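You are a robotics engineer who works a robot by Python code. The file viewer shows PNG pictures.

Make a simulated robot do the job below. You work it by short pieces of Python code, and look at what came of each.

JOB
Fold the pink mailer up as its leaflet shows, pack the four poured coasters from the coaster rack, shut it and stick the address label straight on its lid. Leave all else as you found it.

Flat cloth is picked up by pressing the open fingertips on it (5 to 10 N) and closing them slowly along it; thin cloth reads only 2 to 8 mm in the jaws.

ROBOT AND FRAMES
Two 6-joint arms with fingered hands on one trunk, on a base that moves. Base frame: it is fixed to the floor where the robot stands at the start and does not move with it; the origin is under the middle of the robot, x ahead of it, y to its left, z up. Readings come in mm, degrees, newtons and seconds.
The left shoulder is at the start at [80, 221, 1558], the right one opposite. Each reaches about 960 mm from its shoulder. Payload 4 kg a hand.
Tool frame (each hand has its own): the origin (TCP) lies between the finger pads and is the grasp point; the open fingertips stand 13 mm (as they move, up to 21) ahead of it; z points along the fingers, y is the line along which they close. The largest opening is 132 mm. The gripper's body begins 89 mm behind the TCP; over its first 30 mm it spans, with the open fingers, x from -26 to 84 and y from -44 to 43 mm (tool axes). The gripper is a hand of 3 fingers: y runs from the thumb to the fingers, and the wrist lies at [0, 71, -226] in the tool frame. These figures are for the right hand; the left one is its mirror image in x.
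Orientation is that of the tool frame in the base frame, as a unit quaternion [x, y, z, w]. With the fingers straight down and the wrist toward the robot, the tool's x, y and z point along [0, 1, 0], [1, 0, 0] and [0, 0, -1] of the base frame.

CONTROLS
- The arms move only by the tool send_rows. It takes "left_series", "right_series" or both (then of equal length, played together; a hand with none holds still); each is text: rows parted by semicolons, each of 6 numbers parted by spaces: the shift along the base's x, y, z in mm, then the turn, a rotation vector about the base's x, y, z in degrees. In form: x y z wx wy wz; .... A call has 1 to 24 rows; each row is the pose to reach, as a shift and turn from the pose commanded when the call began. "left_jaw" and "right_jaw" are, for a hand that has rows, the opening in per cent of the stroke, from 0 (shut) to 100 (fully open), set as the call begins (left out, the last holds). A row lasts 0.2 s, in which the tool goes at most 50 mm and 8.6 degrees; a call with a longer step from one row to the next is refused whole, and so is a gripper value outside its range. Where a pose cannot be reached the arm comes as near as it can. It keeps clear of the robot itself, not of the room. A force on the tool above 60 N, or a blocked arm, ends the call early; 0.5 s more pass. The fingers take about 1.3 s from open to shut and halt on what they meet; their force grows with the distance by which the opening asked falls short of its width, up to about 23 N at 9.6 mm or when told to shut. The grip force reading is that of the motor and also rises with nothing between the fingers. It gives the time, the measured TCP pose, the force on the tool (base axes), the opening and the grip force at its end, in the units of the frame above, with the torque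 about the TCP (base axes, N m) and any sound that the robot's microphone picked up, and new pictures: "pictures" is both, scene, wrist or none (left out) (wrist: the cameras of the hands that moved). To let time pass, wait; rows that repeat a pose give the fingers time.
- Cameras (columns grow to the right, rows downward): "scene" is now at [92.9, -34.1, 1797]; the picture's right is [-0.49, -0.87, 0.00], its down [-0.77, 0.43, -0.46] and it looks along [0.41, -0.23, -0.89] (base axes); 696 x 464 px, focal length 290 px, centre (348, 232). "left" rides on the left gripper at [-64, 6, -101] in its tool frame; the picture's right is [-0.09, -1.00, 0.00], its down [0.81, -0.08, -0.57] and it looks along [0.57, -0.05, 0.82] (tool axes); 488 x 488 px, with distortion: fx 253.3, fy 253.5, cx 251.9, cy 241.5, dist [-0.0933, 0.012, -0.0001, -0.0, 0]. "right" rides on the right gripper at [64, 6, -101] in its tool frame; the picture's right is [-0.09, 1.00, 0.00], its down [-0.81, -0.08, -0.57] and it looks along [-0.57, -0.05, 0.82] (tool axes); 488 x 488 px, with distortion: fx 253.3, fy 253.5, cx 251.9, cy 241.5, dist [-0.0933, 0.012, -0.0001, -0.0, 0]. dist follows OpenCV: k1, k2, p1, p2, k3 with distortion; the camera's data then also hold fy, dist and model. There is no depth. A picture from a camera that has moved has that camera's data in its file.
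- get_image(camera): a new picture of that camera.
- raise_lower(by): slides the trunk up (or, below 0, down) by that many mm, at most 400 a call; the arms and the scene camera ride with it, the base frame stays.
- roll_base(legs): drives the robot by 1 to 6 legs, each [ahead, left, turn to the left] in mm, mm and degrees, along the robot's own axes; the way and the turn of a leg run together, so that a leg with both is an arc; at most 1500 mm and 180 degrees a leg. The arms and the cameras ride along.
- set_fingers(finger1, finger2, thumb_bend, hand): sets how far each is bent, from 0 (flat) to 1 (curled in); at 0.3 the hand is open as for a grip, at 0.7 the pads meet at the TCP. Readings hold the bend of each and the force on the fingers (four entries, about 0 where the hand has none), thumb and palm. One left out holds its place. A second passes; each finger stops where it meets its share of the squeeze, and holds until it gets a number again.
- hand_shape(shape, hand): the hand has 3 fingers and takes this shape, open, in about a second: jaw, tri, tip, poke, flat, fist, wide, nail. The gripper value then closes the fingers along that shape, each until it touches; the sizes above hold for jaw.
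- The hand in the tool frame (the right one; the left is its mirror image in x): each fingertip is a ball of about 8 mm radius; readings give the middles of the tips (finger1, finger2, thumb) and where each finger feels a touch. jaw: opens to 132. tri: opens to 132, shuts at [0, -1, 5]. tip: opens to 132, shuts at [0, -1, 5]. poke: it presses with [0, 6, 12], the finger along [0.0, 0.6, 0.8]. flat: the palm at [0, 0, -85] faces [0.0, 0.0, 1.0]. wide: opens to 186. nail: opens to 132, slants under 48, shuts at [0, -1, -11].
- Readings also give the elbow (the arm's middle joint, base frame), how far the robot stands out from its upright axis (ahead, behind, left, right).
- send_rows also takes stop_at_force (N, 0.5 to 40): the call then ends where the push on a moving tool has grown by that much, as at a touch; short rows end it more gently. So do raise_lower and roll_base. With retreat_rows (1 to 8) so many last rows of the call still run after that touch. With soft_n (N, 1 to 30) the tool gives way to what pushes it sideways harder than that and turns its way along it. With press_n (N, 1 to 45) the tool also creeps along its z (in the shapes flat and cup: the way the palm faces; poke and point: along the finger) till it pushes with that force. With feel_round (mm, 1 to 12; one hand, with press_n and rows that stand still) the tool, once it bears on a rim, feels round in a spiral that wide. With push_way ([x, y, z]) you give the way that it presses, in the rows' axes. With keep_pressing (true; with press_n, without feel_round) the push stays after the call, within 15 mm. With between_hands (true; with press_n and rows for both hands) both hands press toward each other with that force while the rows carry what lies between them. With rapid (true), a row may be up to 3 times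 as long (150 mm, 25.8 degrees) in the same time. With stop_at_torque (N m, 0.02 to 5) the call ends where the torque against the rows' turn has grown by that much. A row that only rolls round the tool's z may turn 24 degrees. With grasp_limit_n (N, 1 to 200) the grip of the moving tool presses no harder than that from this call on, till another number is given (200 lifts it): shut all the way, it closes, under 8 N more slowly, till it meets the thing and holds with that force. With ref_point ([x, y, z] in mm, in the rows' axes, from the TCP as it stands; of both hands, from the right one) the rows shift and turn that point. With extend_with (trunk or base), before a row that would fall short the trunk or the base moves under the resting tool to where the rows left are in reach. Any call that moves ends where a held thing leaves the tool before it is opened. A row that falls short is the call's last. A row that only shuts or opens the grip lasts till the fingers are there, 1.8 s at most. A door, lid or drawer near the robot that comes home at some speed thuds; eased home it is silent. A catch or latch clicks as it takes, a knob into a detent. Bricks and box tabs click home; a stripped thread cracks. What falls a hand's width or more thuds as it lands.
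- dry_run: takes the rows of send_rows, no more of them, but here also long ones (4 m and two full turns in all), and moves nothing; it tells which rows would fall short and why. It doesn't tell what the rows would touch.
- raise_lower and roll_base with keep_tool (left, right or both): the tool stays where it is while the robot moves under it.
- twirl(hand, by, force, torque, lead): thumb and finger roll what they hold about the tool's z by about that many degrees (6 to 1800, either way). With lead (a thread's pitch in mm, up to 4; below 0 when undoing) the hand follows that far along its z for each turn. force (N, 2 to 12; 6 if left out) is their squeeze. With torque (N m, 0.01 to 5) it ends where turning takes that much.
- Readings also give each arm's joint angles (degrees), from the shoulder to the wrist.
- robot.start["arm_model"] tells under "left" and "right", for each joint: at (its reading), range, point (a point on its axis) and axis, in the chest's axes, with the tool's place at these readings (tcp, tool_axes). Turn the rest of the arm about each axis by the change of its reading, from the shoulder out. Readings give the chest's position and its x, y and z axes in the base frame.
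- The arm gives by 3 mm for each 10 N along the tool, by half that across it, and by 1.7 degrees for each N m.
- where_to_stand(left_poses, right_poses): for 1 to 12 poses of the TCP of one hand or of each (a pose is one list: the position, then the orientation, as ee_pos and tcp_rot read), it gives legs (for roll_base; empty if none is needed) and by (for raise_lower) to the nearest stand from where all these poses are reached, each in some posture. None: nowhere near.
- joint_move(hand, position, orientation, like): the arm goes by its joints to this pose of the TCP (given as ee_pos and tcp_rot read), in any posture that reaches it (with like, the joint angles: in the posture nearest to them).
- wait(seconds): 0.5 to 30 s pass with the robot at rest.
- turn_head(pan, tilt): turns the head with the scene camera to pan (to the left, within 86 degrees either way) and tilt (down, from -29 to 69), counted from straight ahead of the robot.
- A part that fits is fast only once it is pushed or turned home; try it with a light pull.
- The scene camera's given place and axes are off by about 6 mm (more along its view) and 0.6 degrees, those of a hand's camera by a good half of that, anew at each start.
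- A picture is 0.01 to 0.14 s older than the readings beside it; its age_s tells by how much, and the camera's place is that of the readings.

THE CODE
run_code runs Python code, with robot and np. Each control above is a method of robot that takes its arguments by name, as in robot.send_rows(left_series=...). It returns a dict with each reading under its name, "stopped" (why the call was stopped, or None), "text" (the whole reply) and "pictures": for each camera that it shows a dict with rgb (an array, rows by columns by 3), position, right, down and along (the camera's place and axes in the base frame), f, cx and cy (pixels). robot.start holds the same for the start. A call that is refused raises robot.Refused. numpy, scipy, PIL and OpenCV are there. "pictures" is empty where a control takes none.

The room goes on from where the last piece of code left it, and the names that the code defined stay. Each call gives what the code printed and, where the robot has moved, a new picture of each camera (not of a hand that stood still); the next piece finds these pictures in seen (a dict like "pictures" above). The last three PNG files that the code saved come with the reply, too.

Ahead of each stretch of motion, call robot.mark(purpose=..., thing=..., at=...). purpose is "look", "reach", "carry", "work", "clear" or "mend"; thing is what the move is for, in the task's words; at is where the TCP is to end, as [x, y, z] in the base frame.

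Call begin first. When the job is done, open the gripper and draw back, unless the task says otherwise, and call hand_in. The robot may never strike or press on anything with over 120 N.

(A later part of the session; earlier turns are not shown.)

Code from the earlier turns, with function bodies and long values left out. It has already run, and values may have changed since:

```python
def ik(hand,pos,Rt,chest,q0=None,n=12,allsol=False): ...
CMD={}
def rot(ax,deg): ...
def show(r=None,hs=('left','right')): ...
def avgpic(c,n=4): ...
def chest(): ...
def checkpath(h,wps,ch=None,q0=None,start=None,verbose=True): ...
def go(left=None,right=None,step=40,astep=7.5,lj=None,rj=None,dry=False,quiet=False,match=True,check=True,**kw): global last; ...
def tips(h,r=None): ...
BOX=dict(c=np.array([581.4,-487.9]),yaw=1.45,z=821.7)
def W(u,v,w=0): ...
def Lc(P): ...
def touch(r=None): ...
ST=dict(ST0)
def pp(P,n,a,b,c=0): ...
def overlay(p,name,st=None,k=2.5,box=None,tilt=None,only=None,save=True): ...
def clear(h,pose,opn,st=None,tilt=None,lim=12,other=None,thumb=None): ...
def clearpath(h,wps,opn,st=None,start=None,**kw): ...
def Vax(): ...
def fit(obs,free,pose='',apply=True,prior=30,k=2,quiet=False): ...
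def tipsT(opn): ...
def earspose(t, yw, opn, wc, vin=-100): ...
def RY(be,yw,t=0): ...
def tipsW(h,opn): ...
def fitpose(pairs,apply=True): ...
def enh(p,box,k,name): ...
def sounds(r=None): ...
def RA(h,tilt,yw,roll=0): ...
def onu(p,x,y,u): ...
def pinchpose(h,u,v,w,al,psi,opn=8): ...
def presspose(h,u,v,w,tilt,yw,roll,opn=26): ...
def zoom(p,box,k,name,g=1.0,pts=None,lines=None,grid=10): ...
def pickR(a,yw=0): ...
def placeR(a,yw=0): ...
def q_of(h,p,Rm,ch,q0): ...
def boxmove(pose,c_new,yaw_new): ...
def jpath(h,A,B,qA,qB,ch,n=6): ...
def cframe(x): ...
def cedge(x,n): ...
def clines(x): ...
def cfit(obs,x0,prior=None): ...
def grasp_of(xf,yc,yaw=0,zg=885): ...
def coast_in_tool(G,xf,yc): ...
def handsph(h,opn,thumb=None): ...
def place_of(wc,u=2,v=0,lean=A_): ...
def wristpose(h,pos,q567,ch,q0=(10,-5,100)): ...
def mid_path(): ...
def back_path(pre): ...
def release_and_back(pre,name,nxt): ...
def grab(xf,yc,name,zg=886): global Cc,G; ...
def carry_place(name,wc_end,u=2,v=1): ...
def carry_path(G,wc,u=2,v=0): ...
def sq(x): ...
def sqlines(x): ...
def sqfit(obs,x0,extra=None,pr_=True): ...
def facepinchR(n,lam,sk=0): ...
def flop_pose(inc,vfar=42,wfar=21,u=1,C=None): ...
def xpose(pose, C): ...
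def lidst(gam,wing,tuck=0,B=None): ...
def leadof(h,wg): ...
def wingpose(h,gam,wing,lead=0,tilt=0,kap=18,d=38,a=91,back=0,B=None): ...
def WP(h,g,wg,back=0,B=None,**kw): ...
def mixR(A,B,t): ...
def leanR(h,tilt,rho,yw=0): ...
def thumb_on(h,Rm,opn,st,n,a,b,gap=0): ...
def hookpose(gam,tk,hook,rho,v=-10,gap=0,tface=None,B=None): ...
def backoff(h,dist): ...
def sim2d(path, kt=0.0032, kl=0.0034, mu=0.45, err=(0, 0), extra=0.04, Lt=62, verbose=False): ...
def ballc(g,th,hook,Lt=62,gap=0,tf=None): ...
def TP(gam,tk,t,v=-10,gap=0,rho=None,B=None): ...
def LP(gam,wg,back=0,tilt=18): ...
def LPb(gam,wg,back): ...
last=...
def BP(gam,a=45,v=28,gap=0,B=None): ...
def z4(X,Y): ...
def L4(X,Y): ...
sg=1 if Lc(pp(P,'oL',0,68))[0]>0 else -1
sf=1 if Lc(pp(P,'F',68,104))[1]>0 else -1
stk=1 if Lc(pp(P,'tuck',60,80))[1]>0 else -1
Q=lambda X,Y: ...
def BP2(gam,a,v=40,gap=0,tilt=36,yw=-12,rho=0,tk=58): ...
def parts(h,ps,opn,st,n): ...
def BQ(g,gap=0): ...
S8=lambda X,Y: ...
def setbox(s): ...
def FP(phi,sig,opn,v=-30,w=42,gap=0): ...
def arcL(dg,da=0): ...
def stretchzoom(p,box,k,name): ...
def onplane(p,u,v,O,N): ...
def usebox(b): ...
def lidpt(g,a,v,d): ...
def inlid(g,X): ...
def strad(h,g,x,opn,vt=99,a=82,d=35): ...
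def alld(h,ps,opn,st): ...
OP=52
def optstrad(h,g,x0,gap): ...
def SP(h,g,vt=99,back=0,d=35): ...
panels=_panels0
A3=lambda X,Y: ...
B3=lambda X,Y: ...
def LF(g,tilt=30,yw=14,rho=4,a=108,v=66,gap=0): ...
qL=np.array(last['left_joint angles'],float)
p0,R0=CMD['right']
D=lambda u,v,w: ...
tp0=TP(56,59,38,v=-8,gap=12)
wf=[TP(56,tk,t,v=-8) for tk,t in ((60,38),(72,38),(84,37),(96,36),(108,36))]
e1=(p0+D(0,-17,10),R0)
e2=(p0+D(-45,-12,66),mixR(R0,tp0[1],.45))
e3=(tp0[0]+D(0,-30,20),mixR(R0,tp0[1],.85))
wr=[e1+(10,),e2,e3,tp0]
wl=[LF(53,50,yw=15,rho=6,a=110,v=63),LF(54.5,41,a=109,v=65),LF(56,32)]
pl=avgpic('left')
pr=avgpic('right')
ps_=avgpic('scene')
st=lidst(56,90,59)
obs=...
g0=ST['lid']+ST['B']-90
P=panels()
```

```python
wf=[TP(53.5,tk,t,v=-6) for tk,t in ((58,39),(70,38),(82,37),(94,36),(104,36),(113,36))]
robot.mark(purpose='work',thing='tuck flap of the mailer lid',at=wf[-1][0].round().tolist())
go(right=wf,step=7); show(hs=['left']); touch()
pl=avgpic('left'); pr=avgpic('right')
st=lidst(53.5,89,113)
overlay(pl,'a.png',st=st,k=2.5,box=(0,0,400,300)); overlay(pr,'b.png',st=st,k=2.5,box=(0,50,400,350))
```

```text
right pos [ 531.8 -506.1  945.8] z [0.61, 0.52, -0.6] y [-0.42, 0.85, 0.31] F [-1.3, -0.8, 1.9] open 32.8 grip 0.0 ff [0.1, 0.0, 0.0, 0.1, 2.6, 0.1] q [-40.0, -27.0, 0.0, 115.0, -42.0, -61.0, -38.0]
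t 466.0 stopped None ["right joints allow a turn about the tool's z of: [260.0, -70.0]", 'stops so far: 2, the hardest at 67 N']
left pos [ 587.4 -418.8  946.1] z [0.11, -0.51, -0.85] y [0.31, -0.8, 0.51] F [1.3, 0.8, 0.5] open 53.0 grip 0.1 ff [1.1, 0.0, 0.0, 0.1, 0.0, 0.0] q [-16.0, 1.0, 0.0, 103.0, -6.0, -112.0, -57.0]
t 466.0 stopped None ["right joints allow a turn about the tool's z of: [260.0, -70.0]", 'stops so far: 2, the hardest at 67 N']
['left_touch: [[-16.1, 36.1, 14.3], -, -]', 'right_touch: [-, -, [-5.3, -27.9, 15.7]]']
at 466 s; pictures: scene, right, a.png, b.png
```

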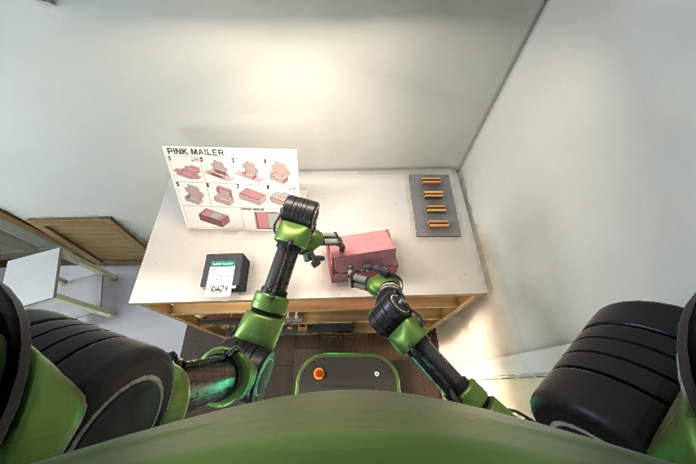

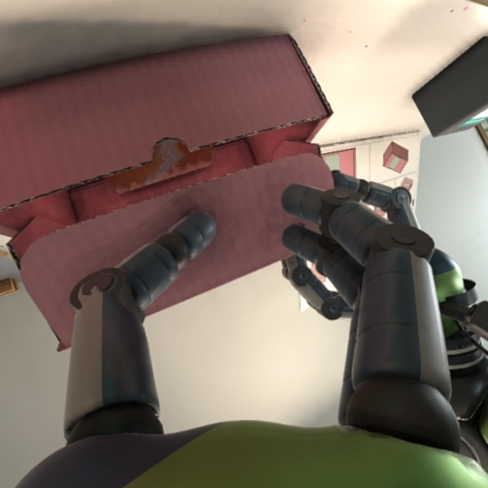

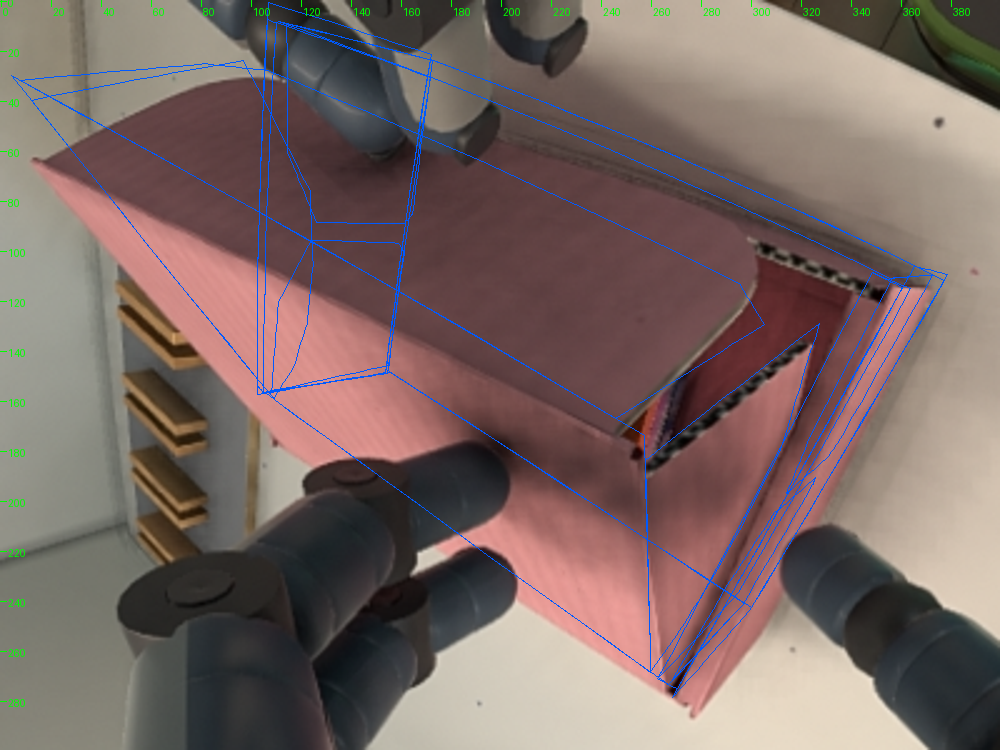

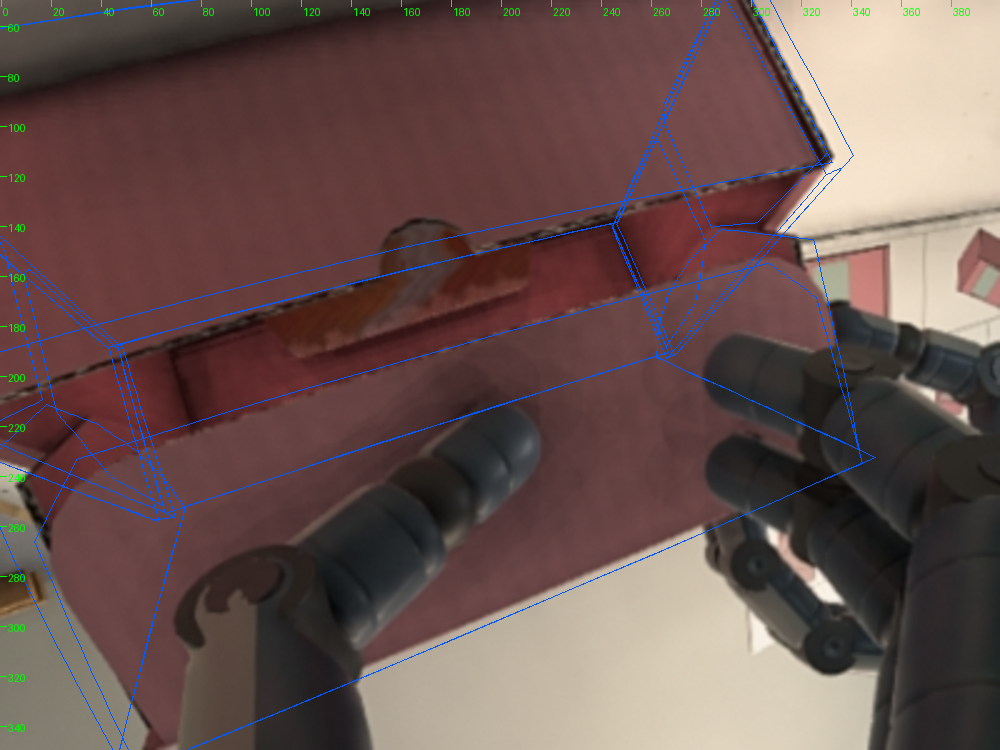

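```python
ST.update(lidst(56,89,98)); BOX['c']=BOX['c']+[12,0]; BOX['yaw']=9
C=lambda X,Y:(X*.8,Y*.8); E=lambda X,Y:(X*.8,Y*.8+100)
obs=[(pl,'tuck',0,92*stk,*C(622,432)),(pl,'tuck',0,-92*stk,*C(48,160)),(pl,'oL',69.5,68*sg,*C(692,712)),(pl,'wL',58,103,*C(800,342)),(pl,'wL',0,123,*C(646,467)),(pl,'F',68,104*sf,*C(882,302)),(pl,'oL',0,-68*sg,*C(922,288)),(pl,'B',68,104*sf,*C(675,695)),
 (pl,'tuck',60,76*stk,*C(672,188)),
 (pr,'F',0,104*sf,578,76),(pr,'F',68,104*sf,*E(822,168)),(pr,'F',68,13*sf,*E(470,256)),(pr,'F',68,-13*sf,*E(380,282)),(pr,'tuck',0,-92*stk,128,692),(pr,'tuck',60,76*stk,*E(765,257)),(pr,'tuck',60,-76*stk,*E(110,470))]
fit(obs,['B','lid','F','wL','tuck'],'x y yaw',apply=True); g0=ST['lid']+ST['B']-90; print(g0)
P=panels(); print('hinge',Lc(pp(P,'lid',0,0)),'Ftop',Lc(pp(P,'F',68,0)),'crease',Lc(pp(P,'tuck',0,0)),'tip',Lc(pp(P,'tuck',60,0)),'f1',inlid(g0,tips('left')[0]))
O,A,B_,N=P['tuck'][0]
for t_ in tips('right'): print([(round(float((t_-O)@a),1)) for a in (A,B_,N)])
overlay(pl,'a.png',k=2.5,box=(0,0,400,300)); overlay(pr,'b.png',k=2.5,box=(0,20,400,360))
```

```text
{'B': 89.5, 'lid': 56.0, 'F': 91.5, 'wL': 90.1, 'tuck': 93.8} {'c': [614.5, -512.4], 'yaw': 9.1, 'z': 822.5, 'pitch': 0, 'roll': 0, 'dz': 0} res [ 2.3   0.58  3.12  1.04  1.06  7.76  4.23  5.12 23.57  2.57  2.55  8.89  1.46  1.93  3.46  9.63]
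55.55913121972958
hinge [66.88  0.   68.  ] Ftop [-64.56  -0.    67.98] crease [-39.51  -0.   140.95] tip [-70.09  -0.    89.33] f1 [109.57  62.17  -9.86]
[46.2, 44.6, -34.8]
[21.7, 43.1, -28.8]
[39.7, -3.0, -12.6]
at 466 s; pictures: a.png, b.png
```

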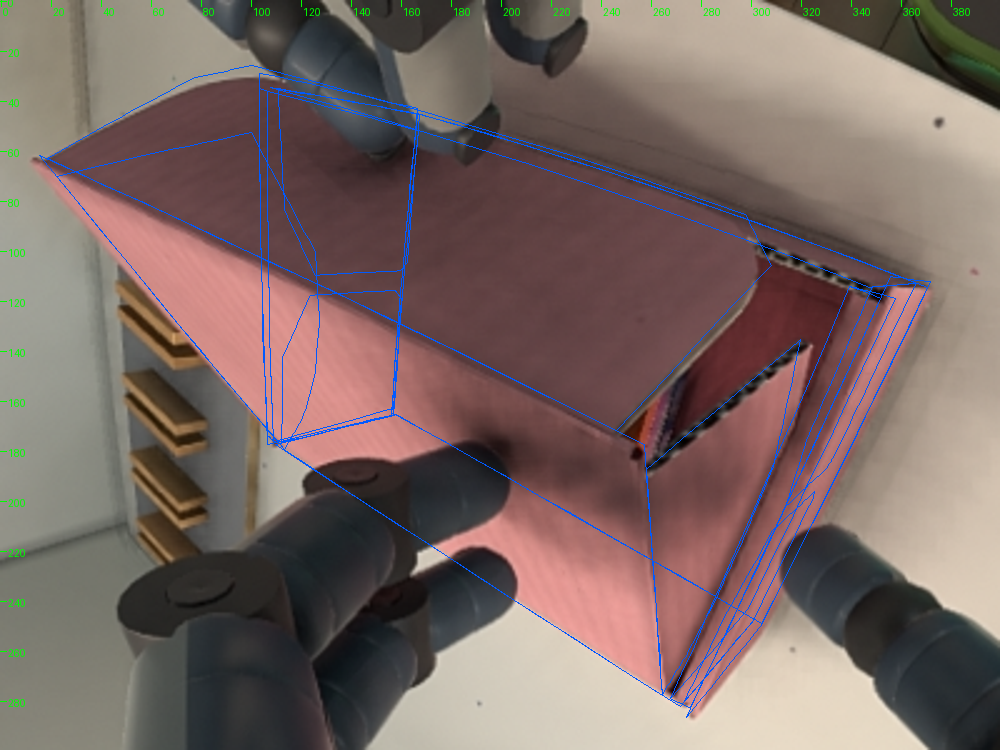

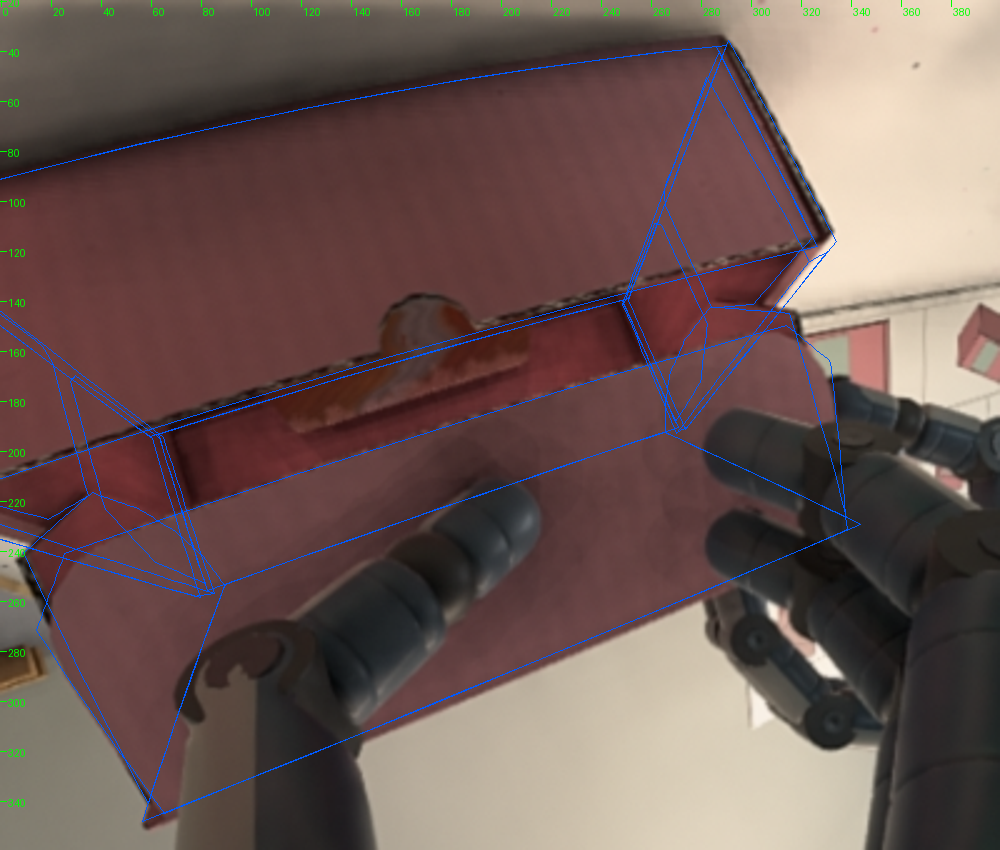

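```python
def LF2(g,a=110,v=62,gap=-1.5):
    Rm=CMD['left'][1]
    return (lidpt(g,a,v,-11-gap)-Rm@tipsT(OP)[1],Rm)
Rr=CMD['right'][1]
def TP2(g,tk,t,v=-3,gap=1.5): return thumb_on('right',Rr,34,lidst(g,89,tk),'tuck',t,v,gap)
print(LF2(55.6)[0]-CMD['left'][0],TP2(55.6,94,39.7)[0]-CMD['right'][0])
seq=[(57,96,38),(58.5,102,36),(60,108,34),(61,113,33)]
for g,tk,t in seq: print(clear('right',TP2(g,tk,t),34,lidst(g,89,tk),lim=16))
go(left=[LF2(g,a=111+i) for i,(g,_,_) in enumerate(seq)],right=[TP2(*s) for s in seq],step=4); touch()
pl=avgpic('left'); pr=avgpic('right')
st=lidst(61,89,113)
overlay(pl,'a.png',st=st,k=2.5,box=(0,0,400,300)); overlay(pr,'b.png',st=st,k=2.5,box=(0,20,400,360))
```

```text
[ 0.14 -1.62  0.58] [-1.17 -0.25  0.67]
{'tuck': (2, 'thT')}
{'tuck': (2, 'thT')}
{'tuck': (2, 'thT')}
{'lid': (13, 'f2T'), 'tuck': (2, 'thT')}
left pos [ 576.  -420.9  941.9] z [0.11, -0.51, -0.85] y [0.31, -0.8, 0.51] F [1.4, -0.6, 1.1] open 52.8 grip 0.0 ff [1.3, 0.0, 0.0, 0.0, 0.1, 0.1] q [-17.0, 0.0, 0.0, 103.0, -5.0, -112.0, -56.0]
right pos [ 538.8 -506.6  932.7] z [0.61, 0.52, -0.6] y [-0.41, 0.85, 0.31] F [-2.0, -2.3, 1.7] open 34.6 grip 0.1 ff [0.1, 0.0, 0.0, 0.1, 3.2, 0.1] q [-39.0, -26.0, 0.0, 112.0, -43.0, -59.0, -37.0]
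t 467.8 stopped None ["left joints allow a turn about the tool's z of: [110.0, 0.0]", "right joints allow a turn about the tool's z of: [260.0, -70.0]", 'stops so far: 2, the hardest at 67 N']
['left_touch: [[-16.4, 34.5, 14.6], -, -]', 'right_touch: [-, -, [-4.5, -29.6, 14.4]]']
at 468 s; pictures: scene, right, left, a.png, b.png
```

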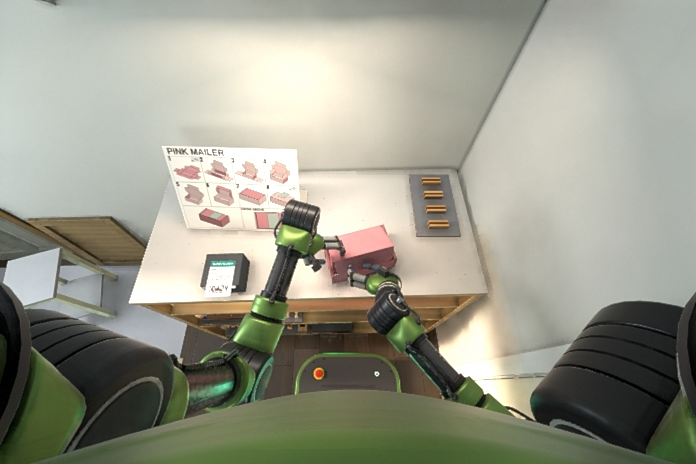

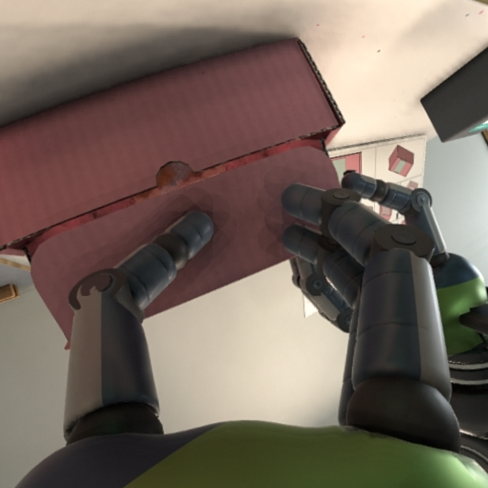

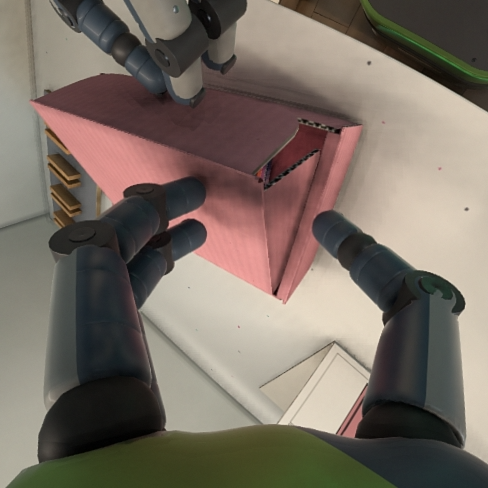

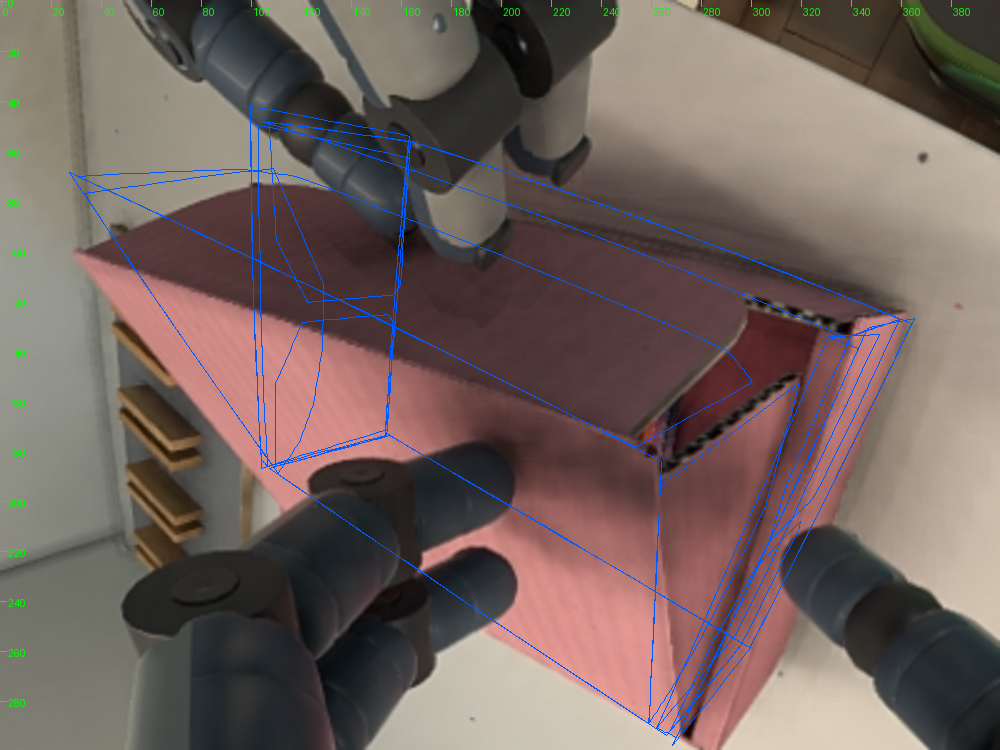

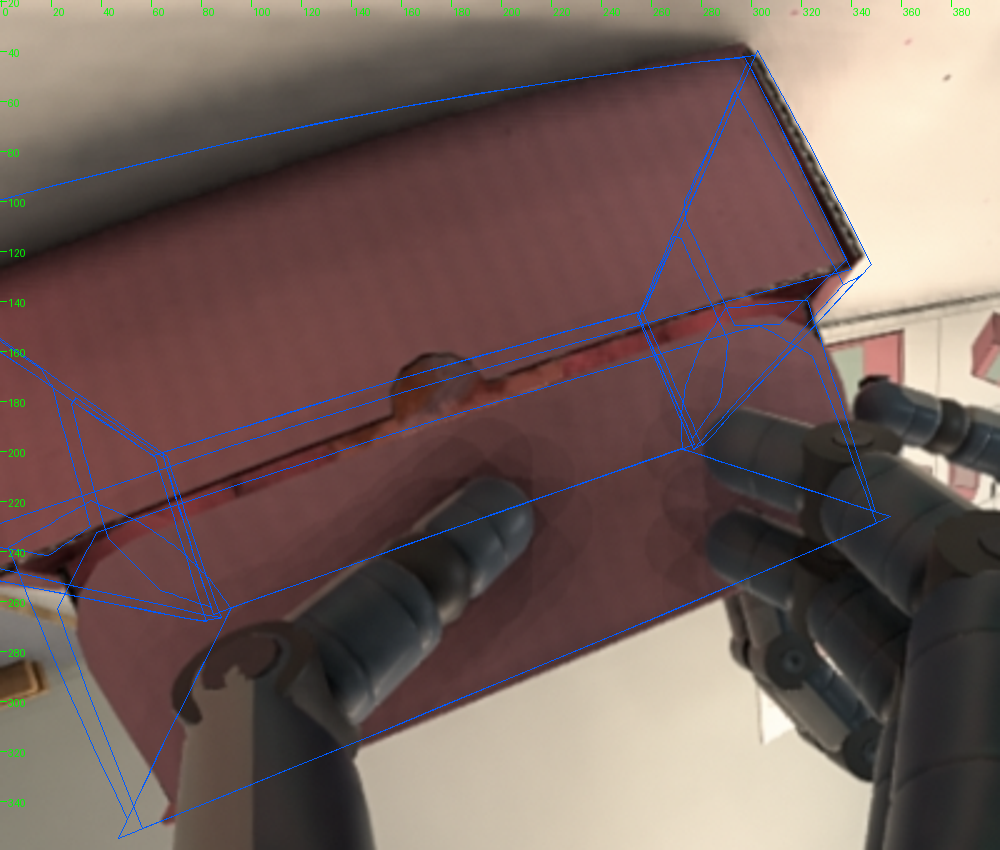

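```python
ST.update(lidst(61,89,99)); BOX['c']=BOX['c']+[8,3]; BOX['yaw']=16
E=lambda X,Y:(X*.8,Y*.8+40)
obs=[(pl,'tuck',0,92*stk,*C(640,436)),(pl,'tuck',0,-92*stk,*C(90,250)),(pl,'oL',69.5,68*sg,567,604),(pl,'wL',58,103,*C(792,375)),(pl,'wL',0,123,*C(662,465)),(pl,'F',68,104*sf,*C(850,335)),(pl,'oL',0,-68*sg,*C(903,314)),(pl,'B',68,104*sf,*C(688,735)),
 (pr,'F',0,104*sf,*E(745,50)),(pr,'F',68,104*sf,*E(850,268)),(pr,'F',68,13*sf,*E(482,388)),(pr,'F',68,-13*sf,*E(392,422)),(pr,'tuck',0,-92*stk,*E(178,812)),(pr,'tuck',60,76*stk,*E(762,318)),(pr,'tuck',60,-76*stk,*E(110,535))]
fit(obs,['B','lid','F','wL','tuck'],'x y yaw',apply=True); g0=ST['lid']+ST['B']-90; print(g0)
P=panels(); print('hinge',Lc(pp(P,'lid',0,0)),'Ftop',Lc(pp(P,'F',68,0)),'crease',Lc(pp(P,'tuck',0,0)),'tip',Lc(pp(P,'tuck',60,0)),'f1',inlid(g0,tips('left')[0]),'thumbL',Lc(tips('left')[2]))
O,A,B_,N=P['tuck'][0]
for t_ in tips('right'): print([(round(float((t_-O)@a),1)) for a in (A,B_,N)])
overlay(pl,'a.png',k=2.5,box=(0,0,400,320)); overlay(pr,'b.png',k=2.5,box=(0,20,400,360))
zoom(pl,(180,70,370,180),5,'c.png',g=.7,grid=20)
```

```text
{'B': 89.7, 'lid': 61.8, 'F': 93.0, 'wL': 90.1, 'tuck': 98.9} {'c': [622.1, -507.0], 'yaw': 14.9, 'z': 822.5, 'pitch': 0, 'roll': 0, 'dz': 0} res [2.12 3.07 2.98 1.32 2.7  5.8  3.42 5.67 3.09 3.25 9.02 1.   1.64 3.   2.57]
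61.50070218034986
hinge [66.65  0.   68.  ] Ftop [-62.77  -0.    67.91] crease [-46.72  -0.   129.55] tip [-66.85  -0.    73.03] f1 [117.13  63.06 -10.88] thumbL [-26.55 122.56  97.83]
[36.9, 48.4, -32.8]
[14.1, 45.1, -22.4]
[37.4, -1.2, -14.6]
at 468 s; pictures: a.png, b.png, c.png
```

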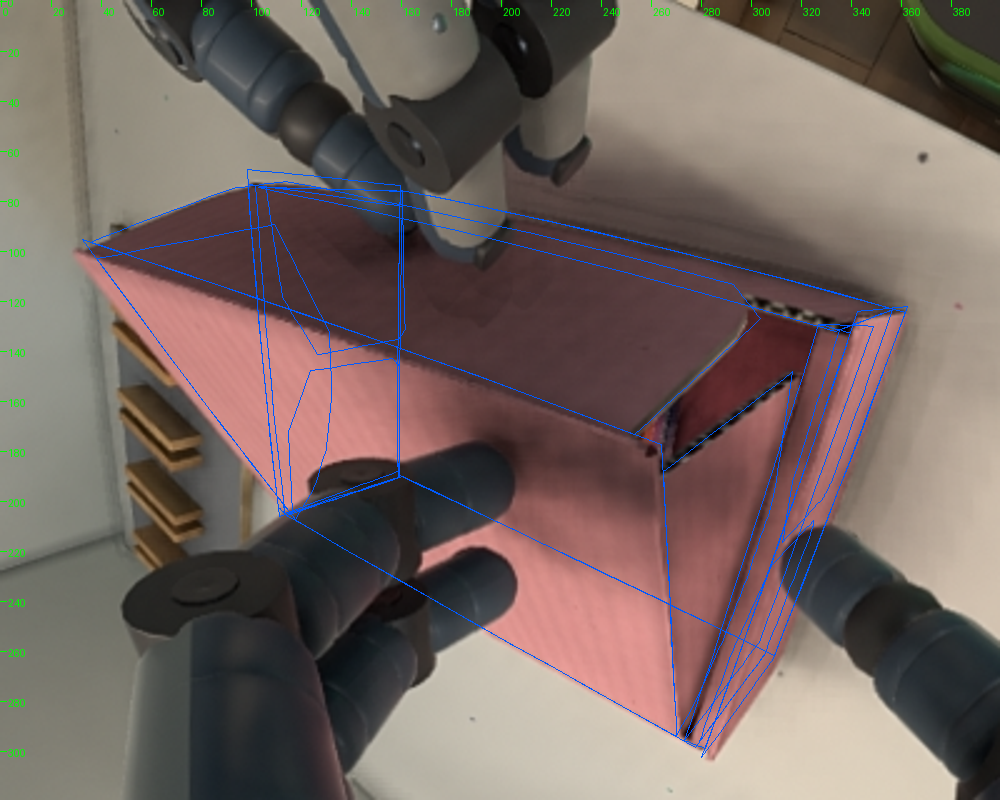

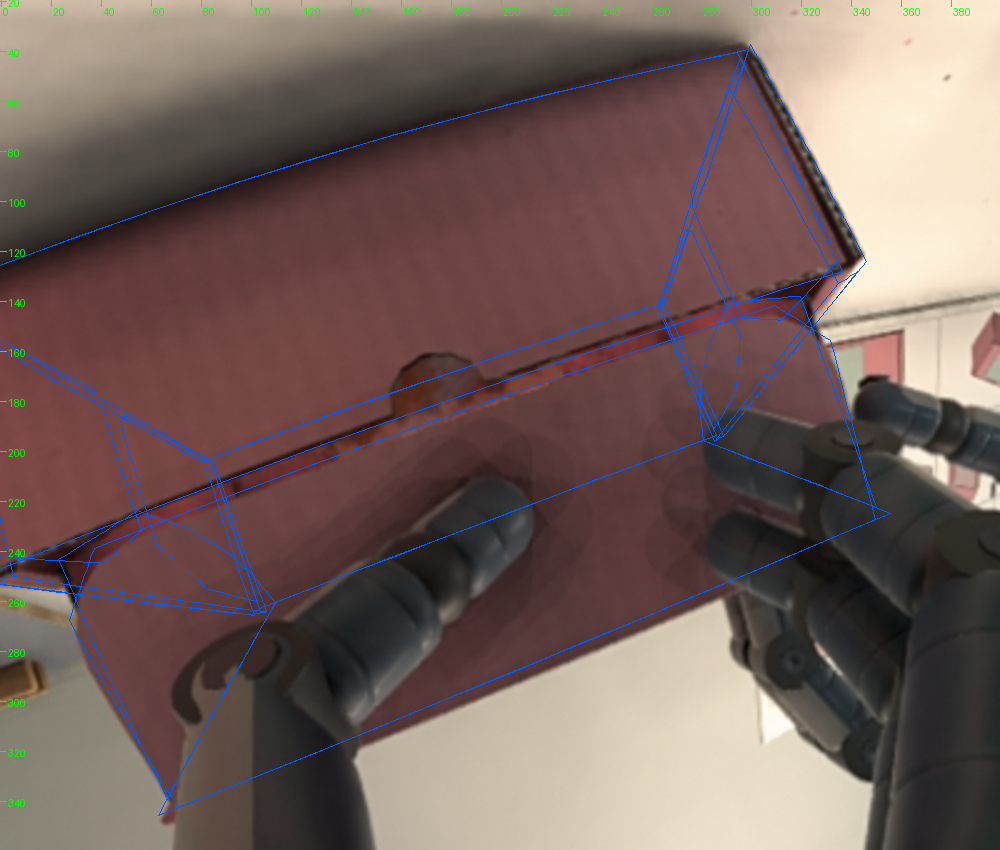

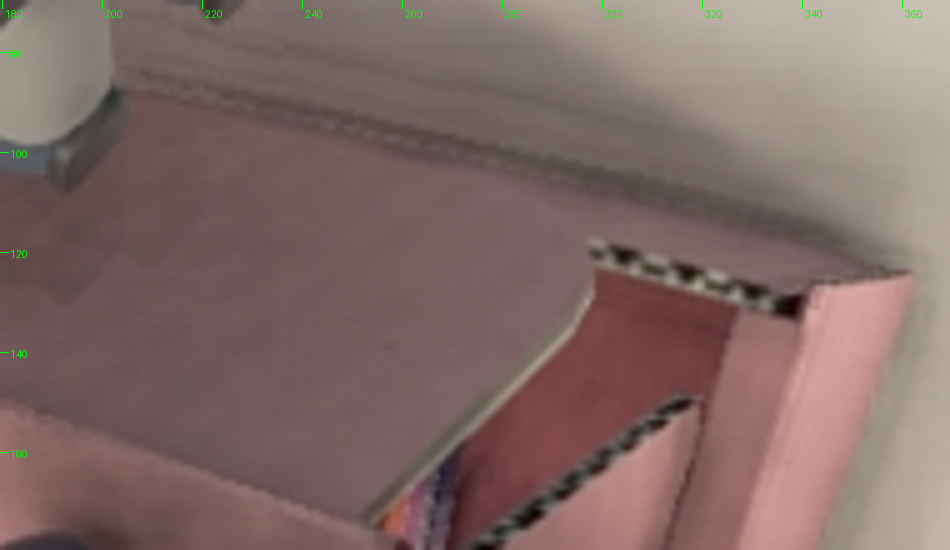

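```python
print(LF2(61.5,a=117,v=63,gap=0)[0]-CMD['left'][0],TP2(61.5,99,37.4,v=-1.2,gap=3)[0]-CMD['right'][0])
wl=[LF2(61,a=85,v=64,gap=-1),LF2(61,a=55,v=65,gap=-2)]
wr=[TP2(61,90,39,v=14,gap=3),TP2(61,88,41,v=30,gap=3)]
for a,b in zip(wl,wr): print(clear('left',a,OP,lidst(61,89,88)),clear('right',b,34,lidst(61,89,88),other=(a,OP),lim=20))
print(clear('right',TP2(61.5,110,40,v=30,gap=2),34,lidst(61.5,89,110),other=(wl[-1],OP),lim=20),clear('right',TP2(68,108,37,v=30,gap=2),34,lidst(68,89,108),lim=20))
checkpath('left',wl); checkpath('right',wr+[TP2(61.5,110,40,v=30,gap=2)])
```

```text
[-0.86  1.48  1.92] [-1.5  -1.75 -0.05]
{'lid': (-1, 'f1T'), 'oL': (10, 'thT'), 'sL': (10, 'thT')} {'tuck': (2, 'thT')}
{'eBL': (10, 'thT'), 'lid': (-2, 'f1T'), 'oL': (6, 'thT'), 'sL': (7, 'thT')} {'tuck': (3, 'thT')}
{'F': (14, 'thT'), 'lid': (14, 'f2T'), 'tuck': (2, 'thT')} {'F': (3, 'thT'), 'lid': (11, 'f2T'), 'tuck': (2, 'thT')}
left worst 0.0 end q [ -13.    7.    0.   90.   -6. -105.  -60.] min [ -15.    4.    0.   90.   -6. -108.  -60.] max [ -13.    7.    0.   96.   -6. -105.  -58.]
right worst 0.0 end q [-44. -22.   0. 109. -44. -63. -33.] min [-46. -26.   0. 109. -44. -65. -35.] max [-42. -22.   0. 113. -43. -62. -32.]
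at 468 s; pictures: none, as the robot has not moved
```

```python
go(left=wl,right=wr,step=9,quiet=True); show(); touch()
pl=avgpic('left'); pr=avgpic('right')
st=lidst(61,89,88)
overlay(pl,'a.png',st=st,k=2.5,box=(0,0,400,320)); overlay(pr,'b.png',st=st,k=2.5,box=(0,20,400,360))
```

```text
left pos [ 628.6 -403.3  910.6] z [0.11, -0.51, -0.85] y [0.31, -0.8, 0.51] F [-0.6, 0.7, -0.3] open 52.8 grip 0.0 ff [0.0, 0.1, 0.0, 0.0, 0.1, 0.0] q [-13.0, 6.0, 0.0, 91.0, -6.0, -105.0, -60.0]
right pos [ 523.  -479.2  936.4] z [0.61, 0.52, -0.6] y [-0.41, 0.85, 0.31] F [0.0, -1.2, 0.9] open 32.7 grip 0.1 ff [0.0, 0.0, 0.0, 0.0, 1.5, 0.1] q [-47.0, -25.0, 0.0, 112.0, -45.0, -65.0, -31.0]
t 470.0 stopped None ["left joints allow a turn about the tool's z of: [110.0, -20.0]", "right joints allow a turn about the tool's z of: [250.0, -80.0]", 'stops so far: 2, the hardest at 67 N']
['right_touch: [-, -, [-4.5, -26.9, 13.3]]']
at 470 s; pictures: scene, right, left, a.png, b.png
```

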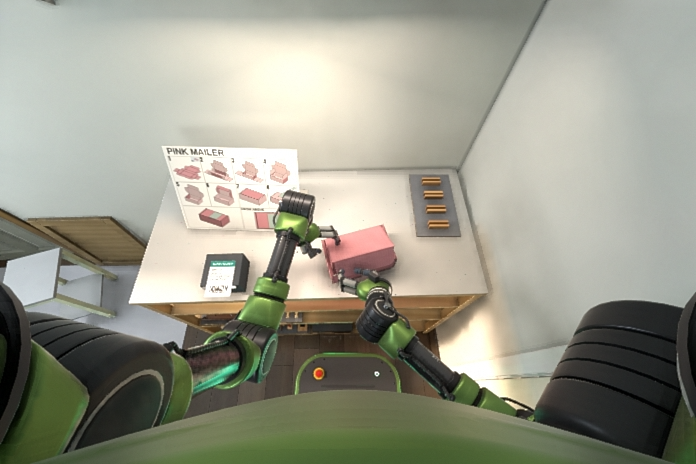

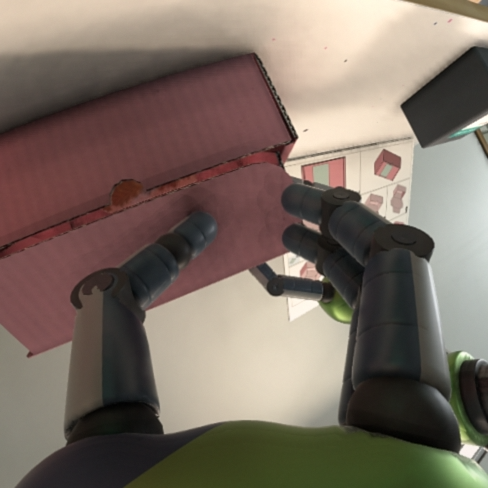

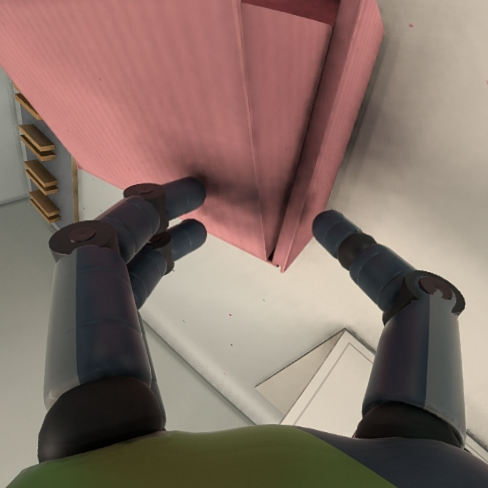

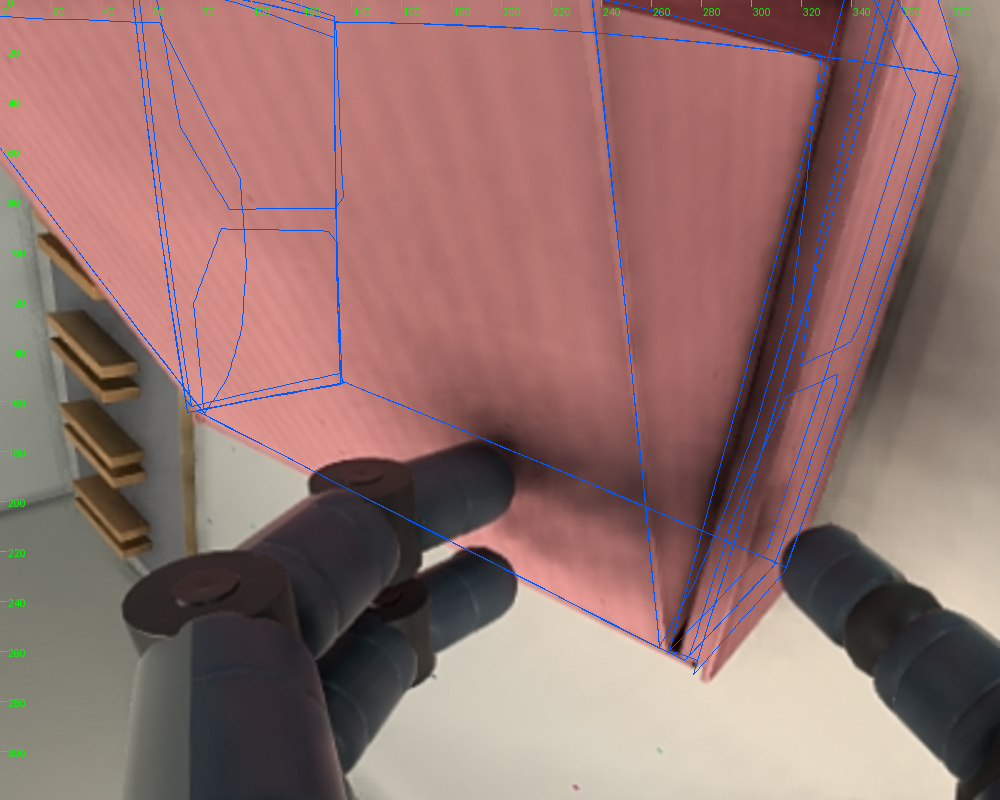

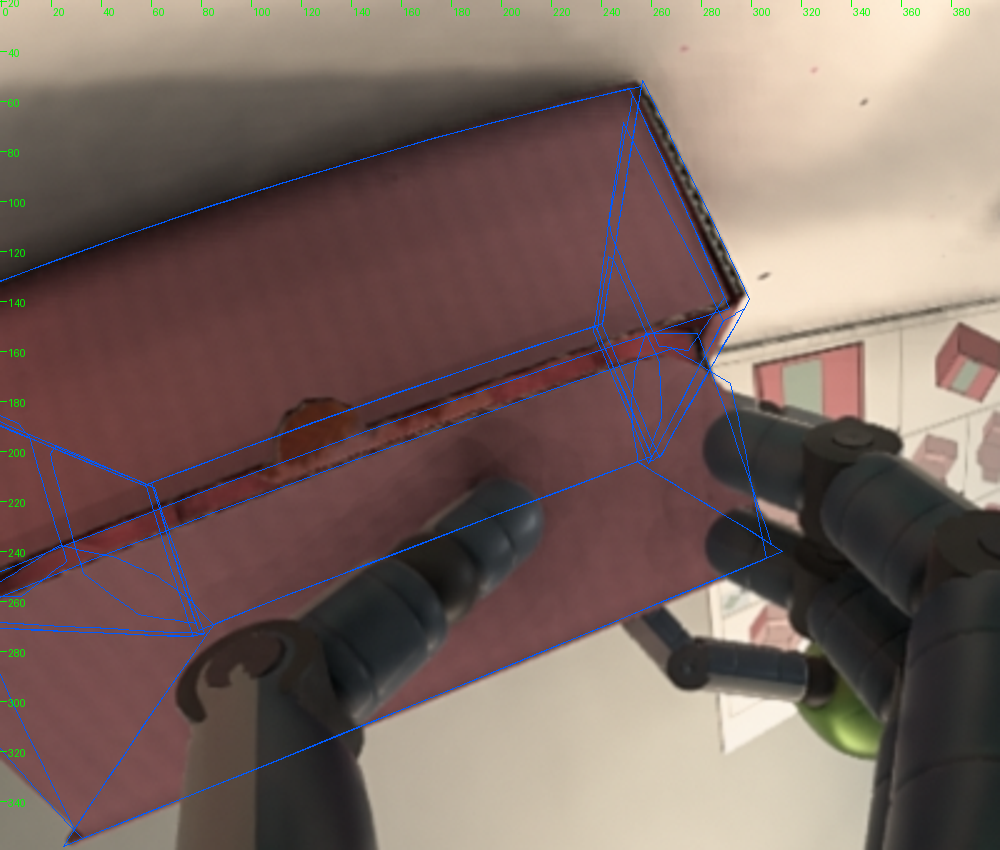

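```python
print(inlid(61,tips('left')[0]))
wl=[LF2(61,a=55,v=65,gap=-4.5)]*3
wr=[TP2(61,96,40,v=30,gap=2),TP2(61,104,39,v=30,gap=1.5),TP2(61,112,38,v=30,gap=1)]
go(left=wl,right=wr,step=4,quiet=True,match=False); show(); touch()
pl=avgpic('left'); pr=avgpic('right'); ps_=avgpic('scene')
st=lidst(61,89,111)
overlay(pl,'a.png',st=st,k=2.5,box=(0,0,400,320)); overlay(pr,'b.png',st=st,k=2.5,box=(0,20,400,360)); zoom(ps_,(300,205,425,315),8,'c.png')
```

```text
[53.68 66.55 -9.3 ]
left pos [ 625.9 -403.   910.7] z [0.11, -0.51, -0.85] y [0.31, -0.8, 0.52] F [2.0, 2.1, 1.2] open 52.4 grip 0.0 ff [3.1, 0.1, 0.0, 0.0, 0.1, 0.0] q [-13.0, 6.0, 0.0, 91.0, -6.0, -105.0, -60.0]
right pos [ 539.7 -475.4  927. ] z [0.61, 0.52, -0.6] y [-0.41, 0.85, 0.31] F [-4.0, -0.1, 1.4] open 33.7 grip 0.0 ff [0.0, 0.1, 0.0, 0.1, 3.7, 0.0] q [-45.0, -23.0, 0.0, 109.0, -44.0, -63.0, -32.0]
t 471.8 stopped None ["left joints allow a turn about the tool's z of: [110.0, -20.0]", "right joints allow a turn about the tool's z of: [250.0, -80.0]", 'stops so far: 2, the hardest at 67 N']
['left_touch: [[-15.0, 35.4, 14.9], -, -]', 'right_touch: [-, -, [-4.8, -27.2, 13.9]]']
at 472 s; pictures: scene, right, a.png, b.png, c.png
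```

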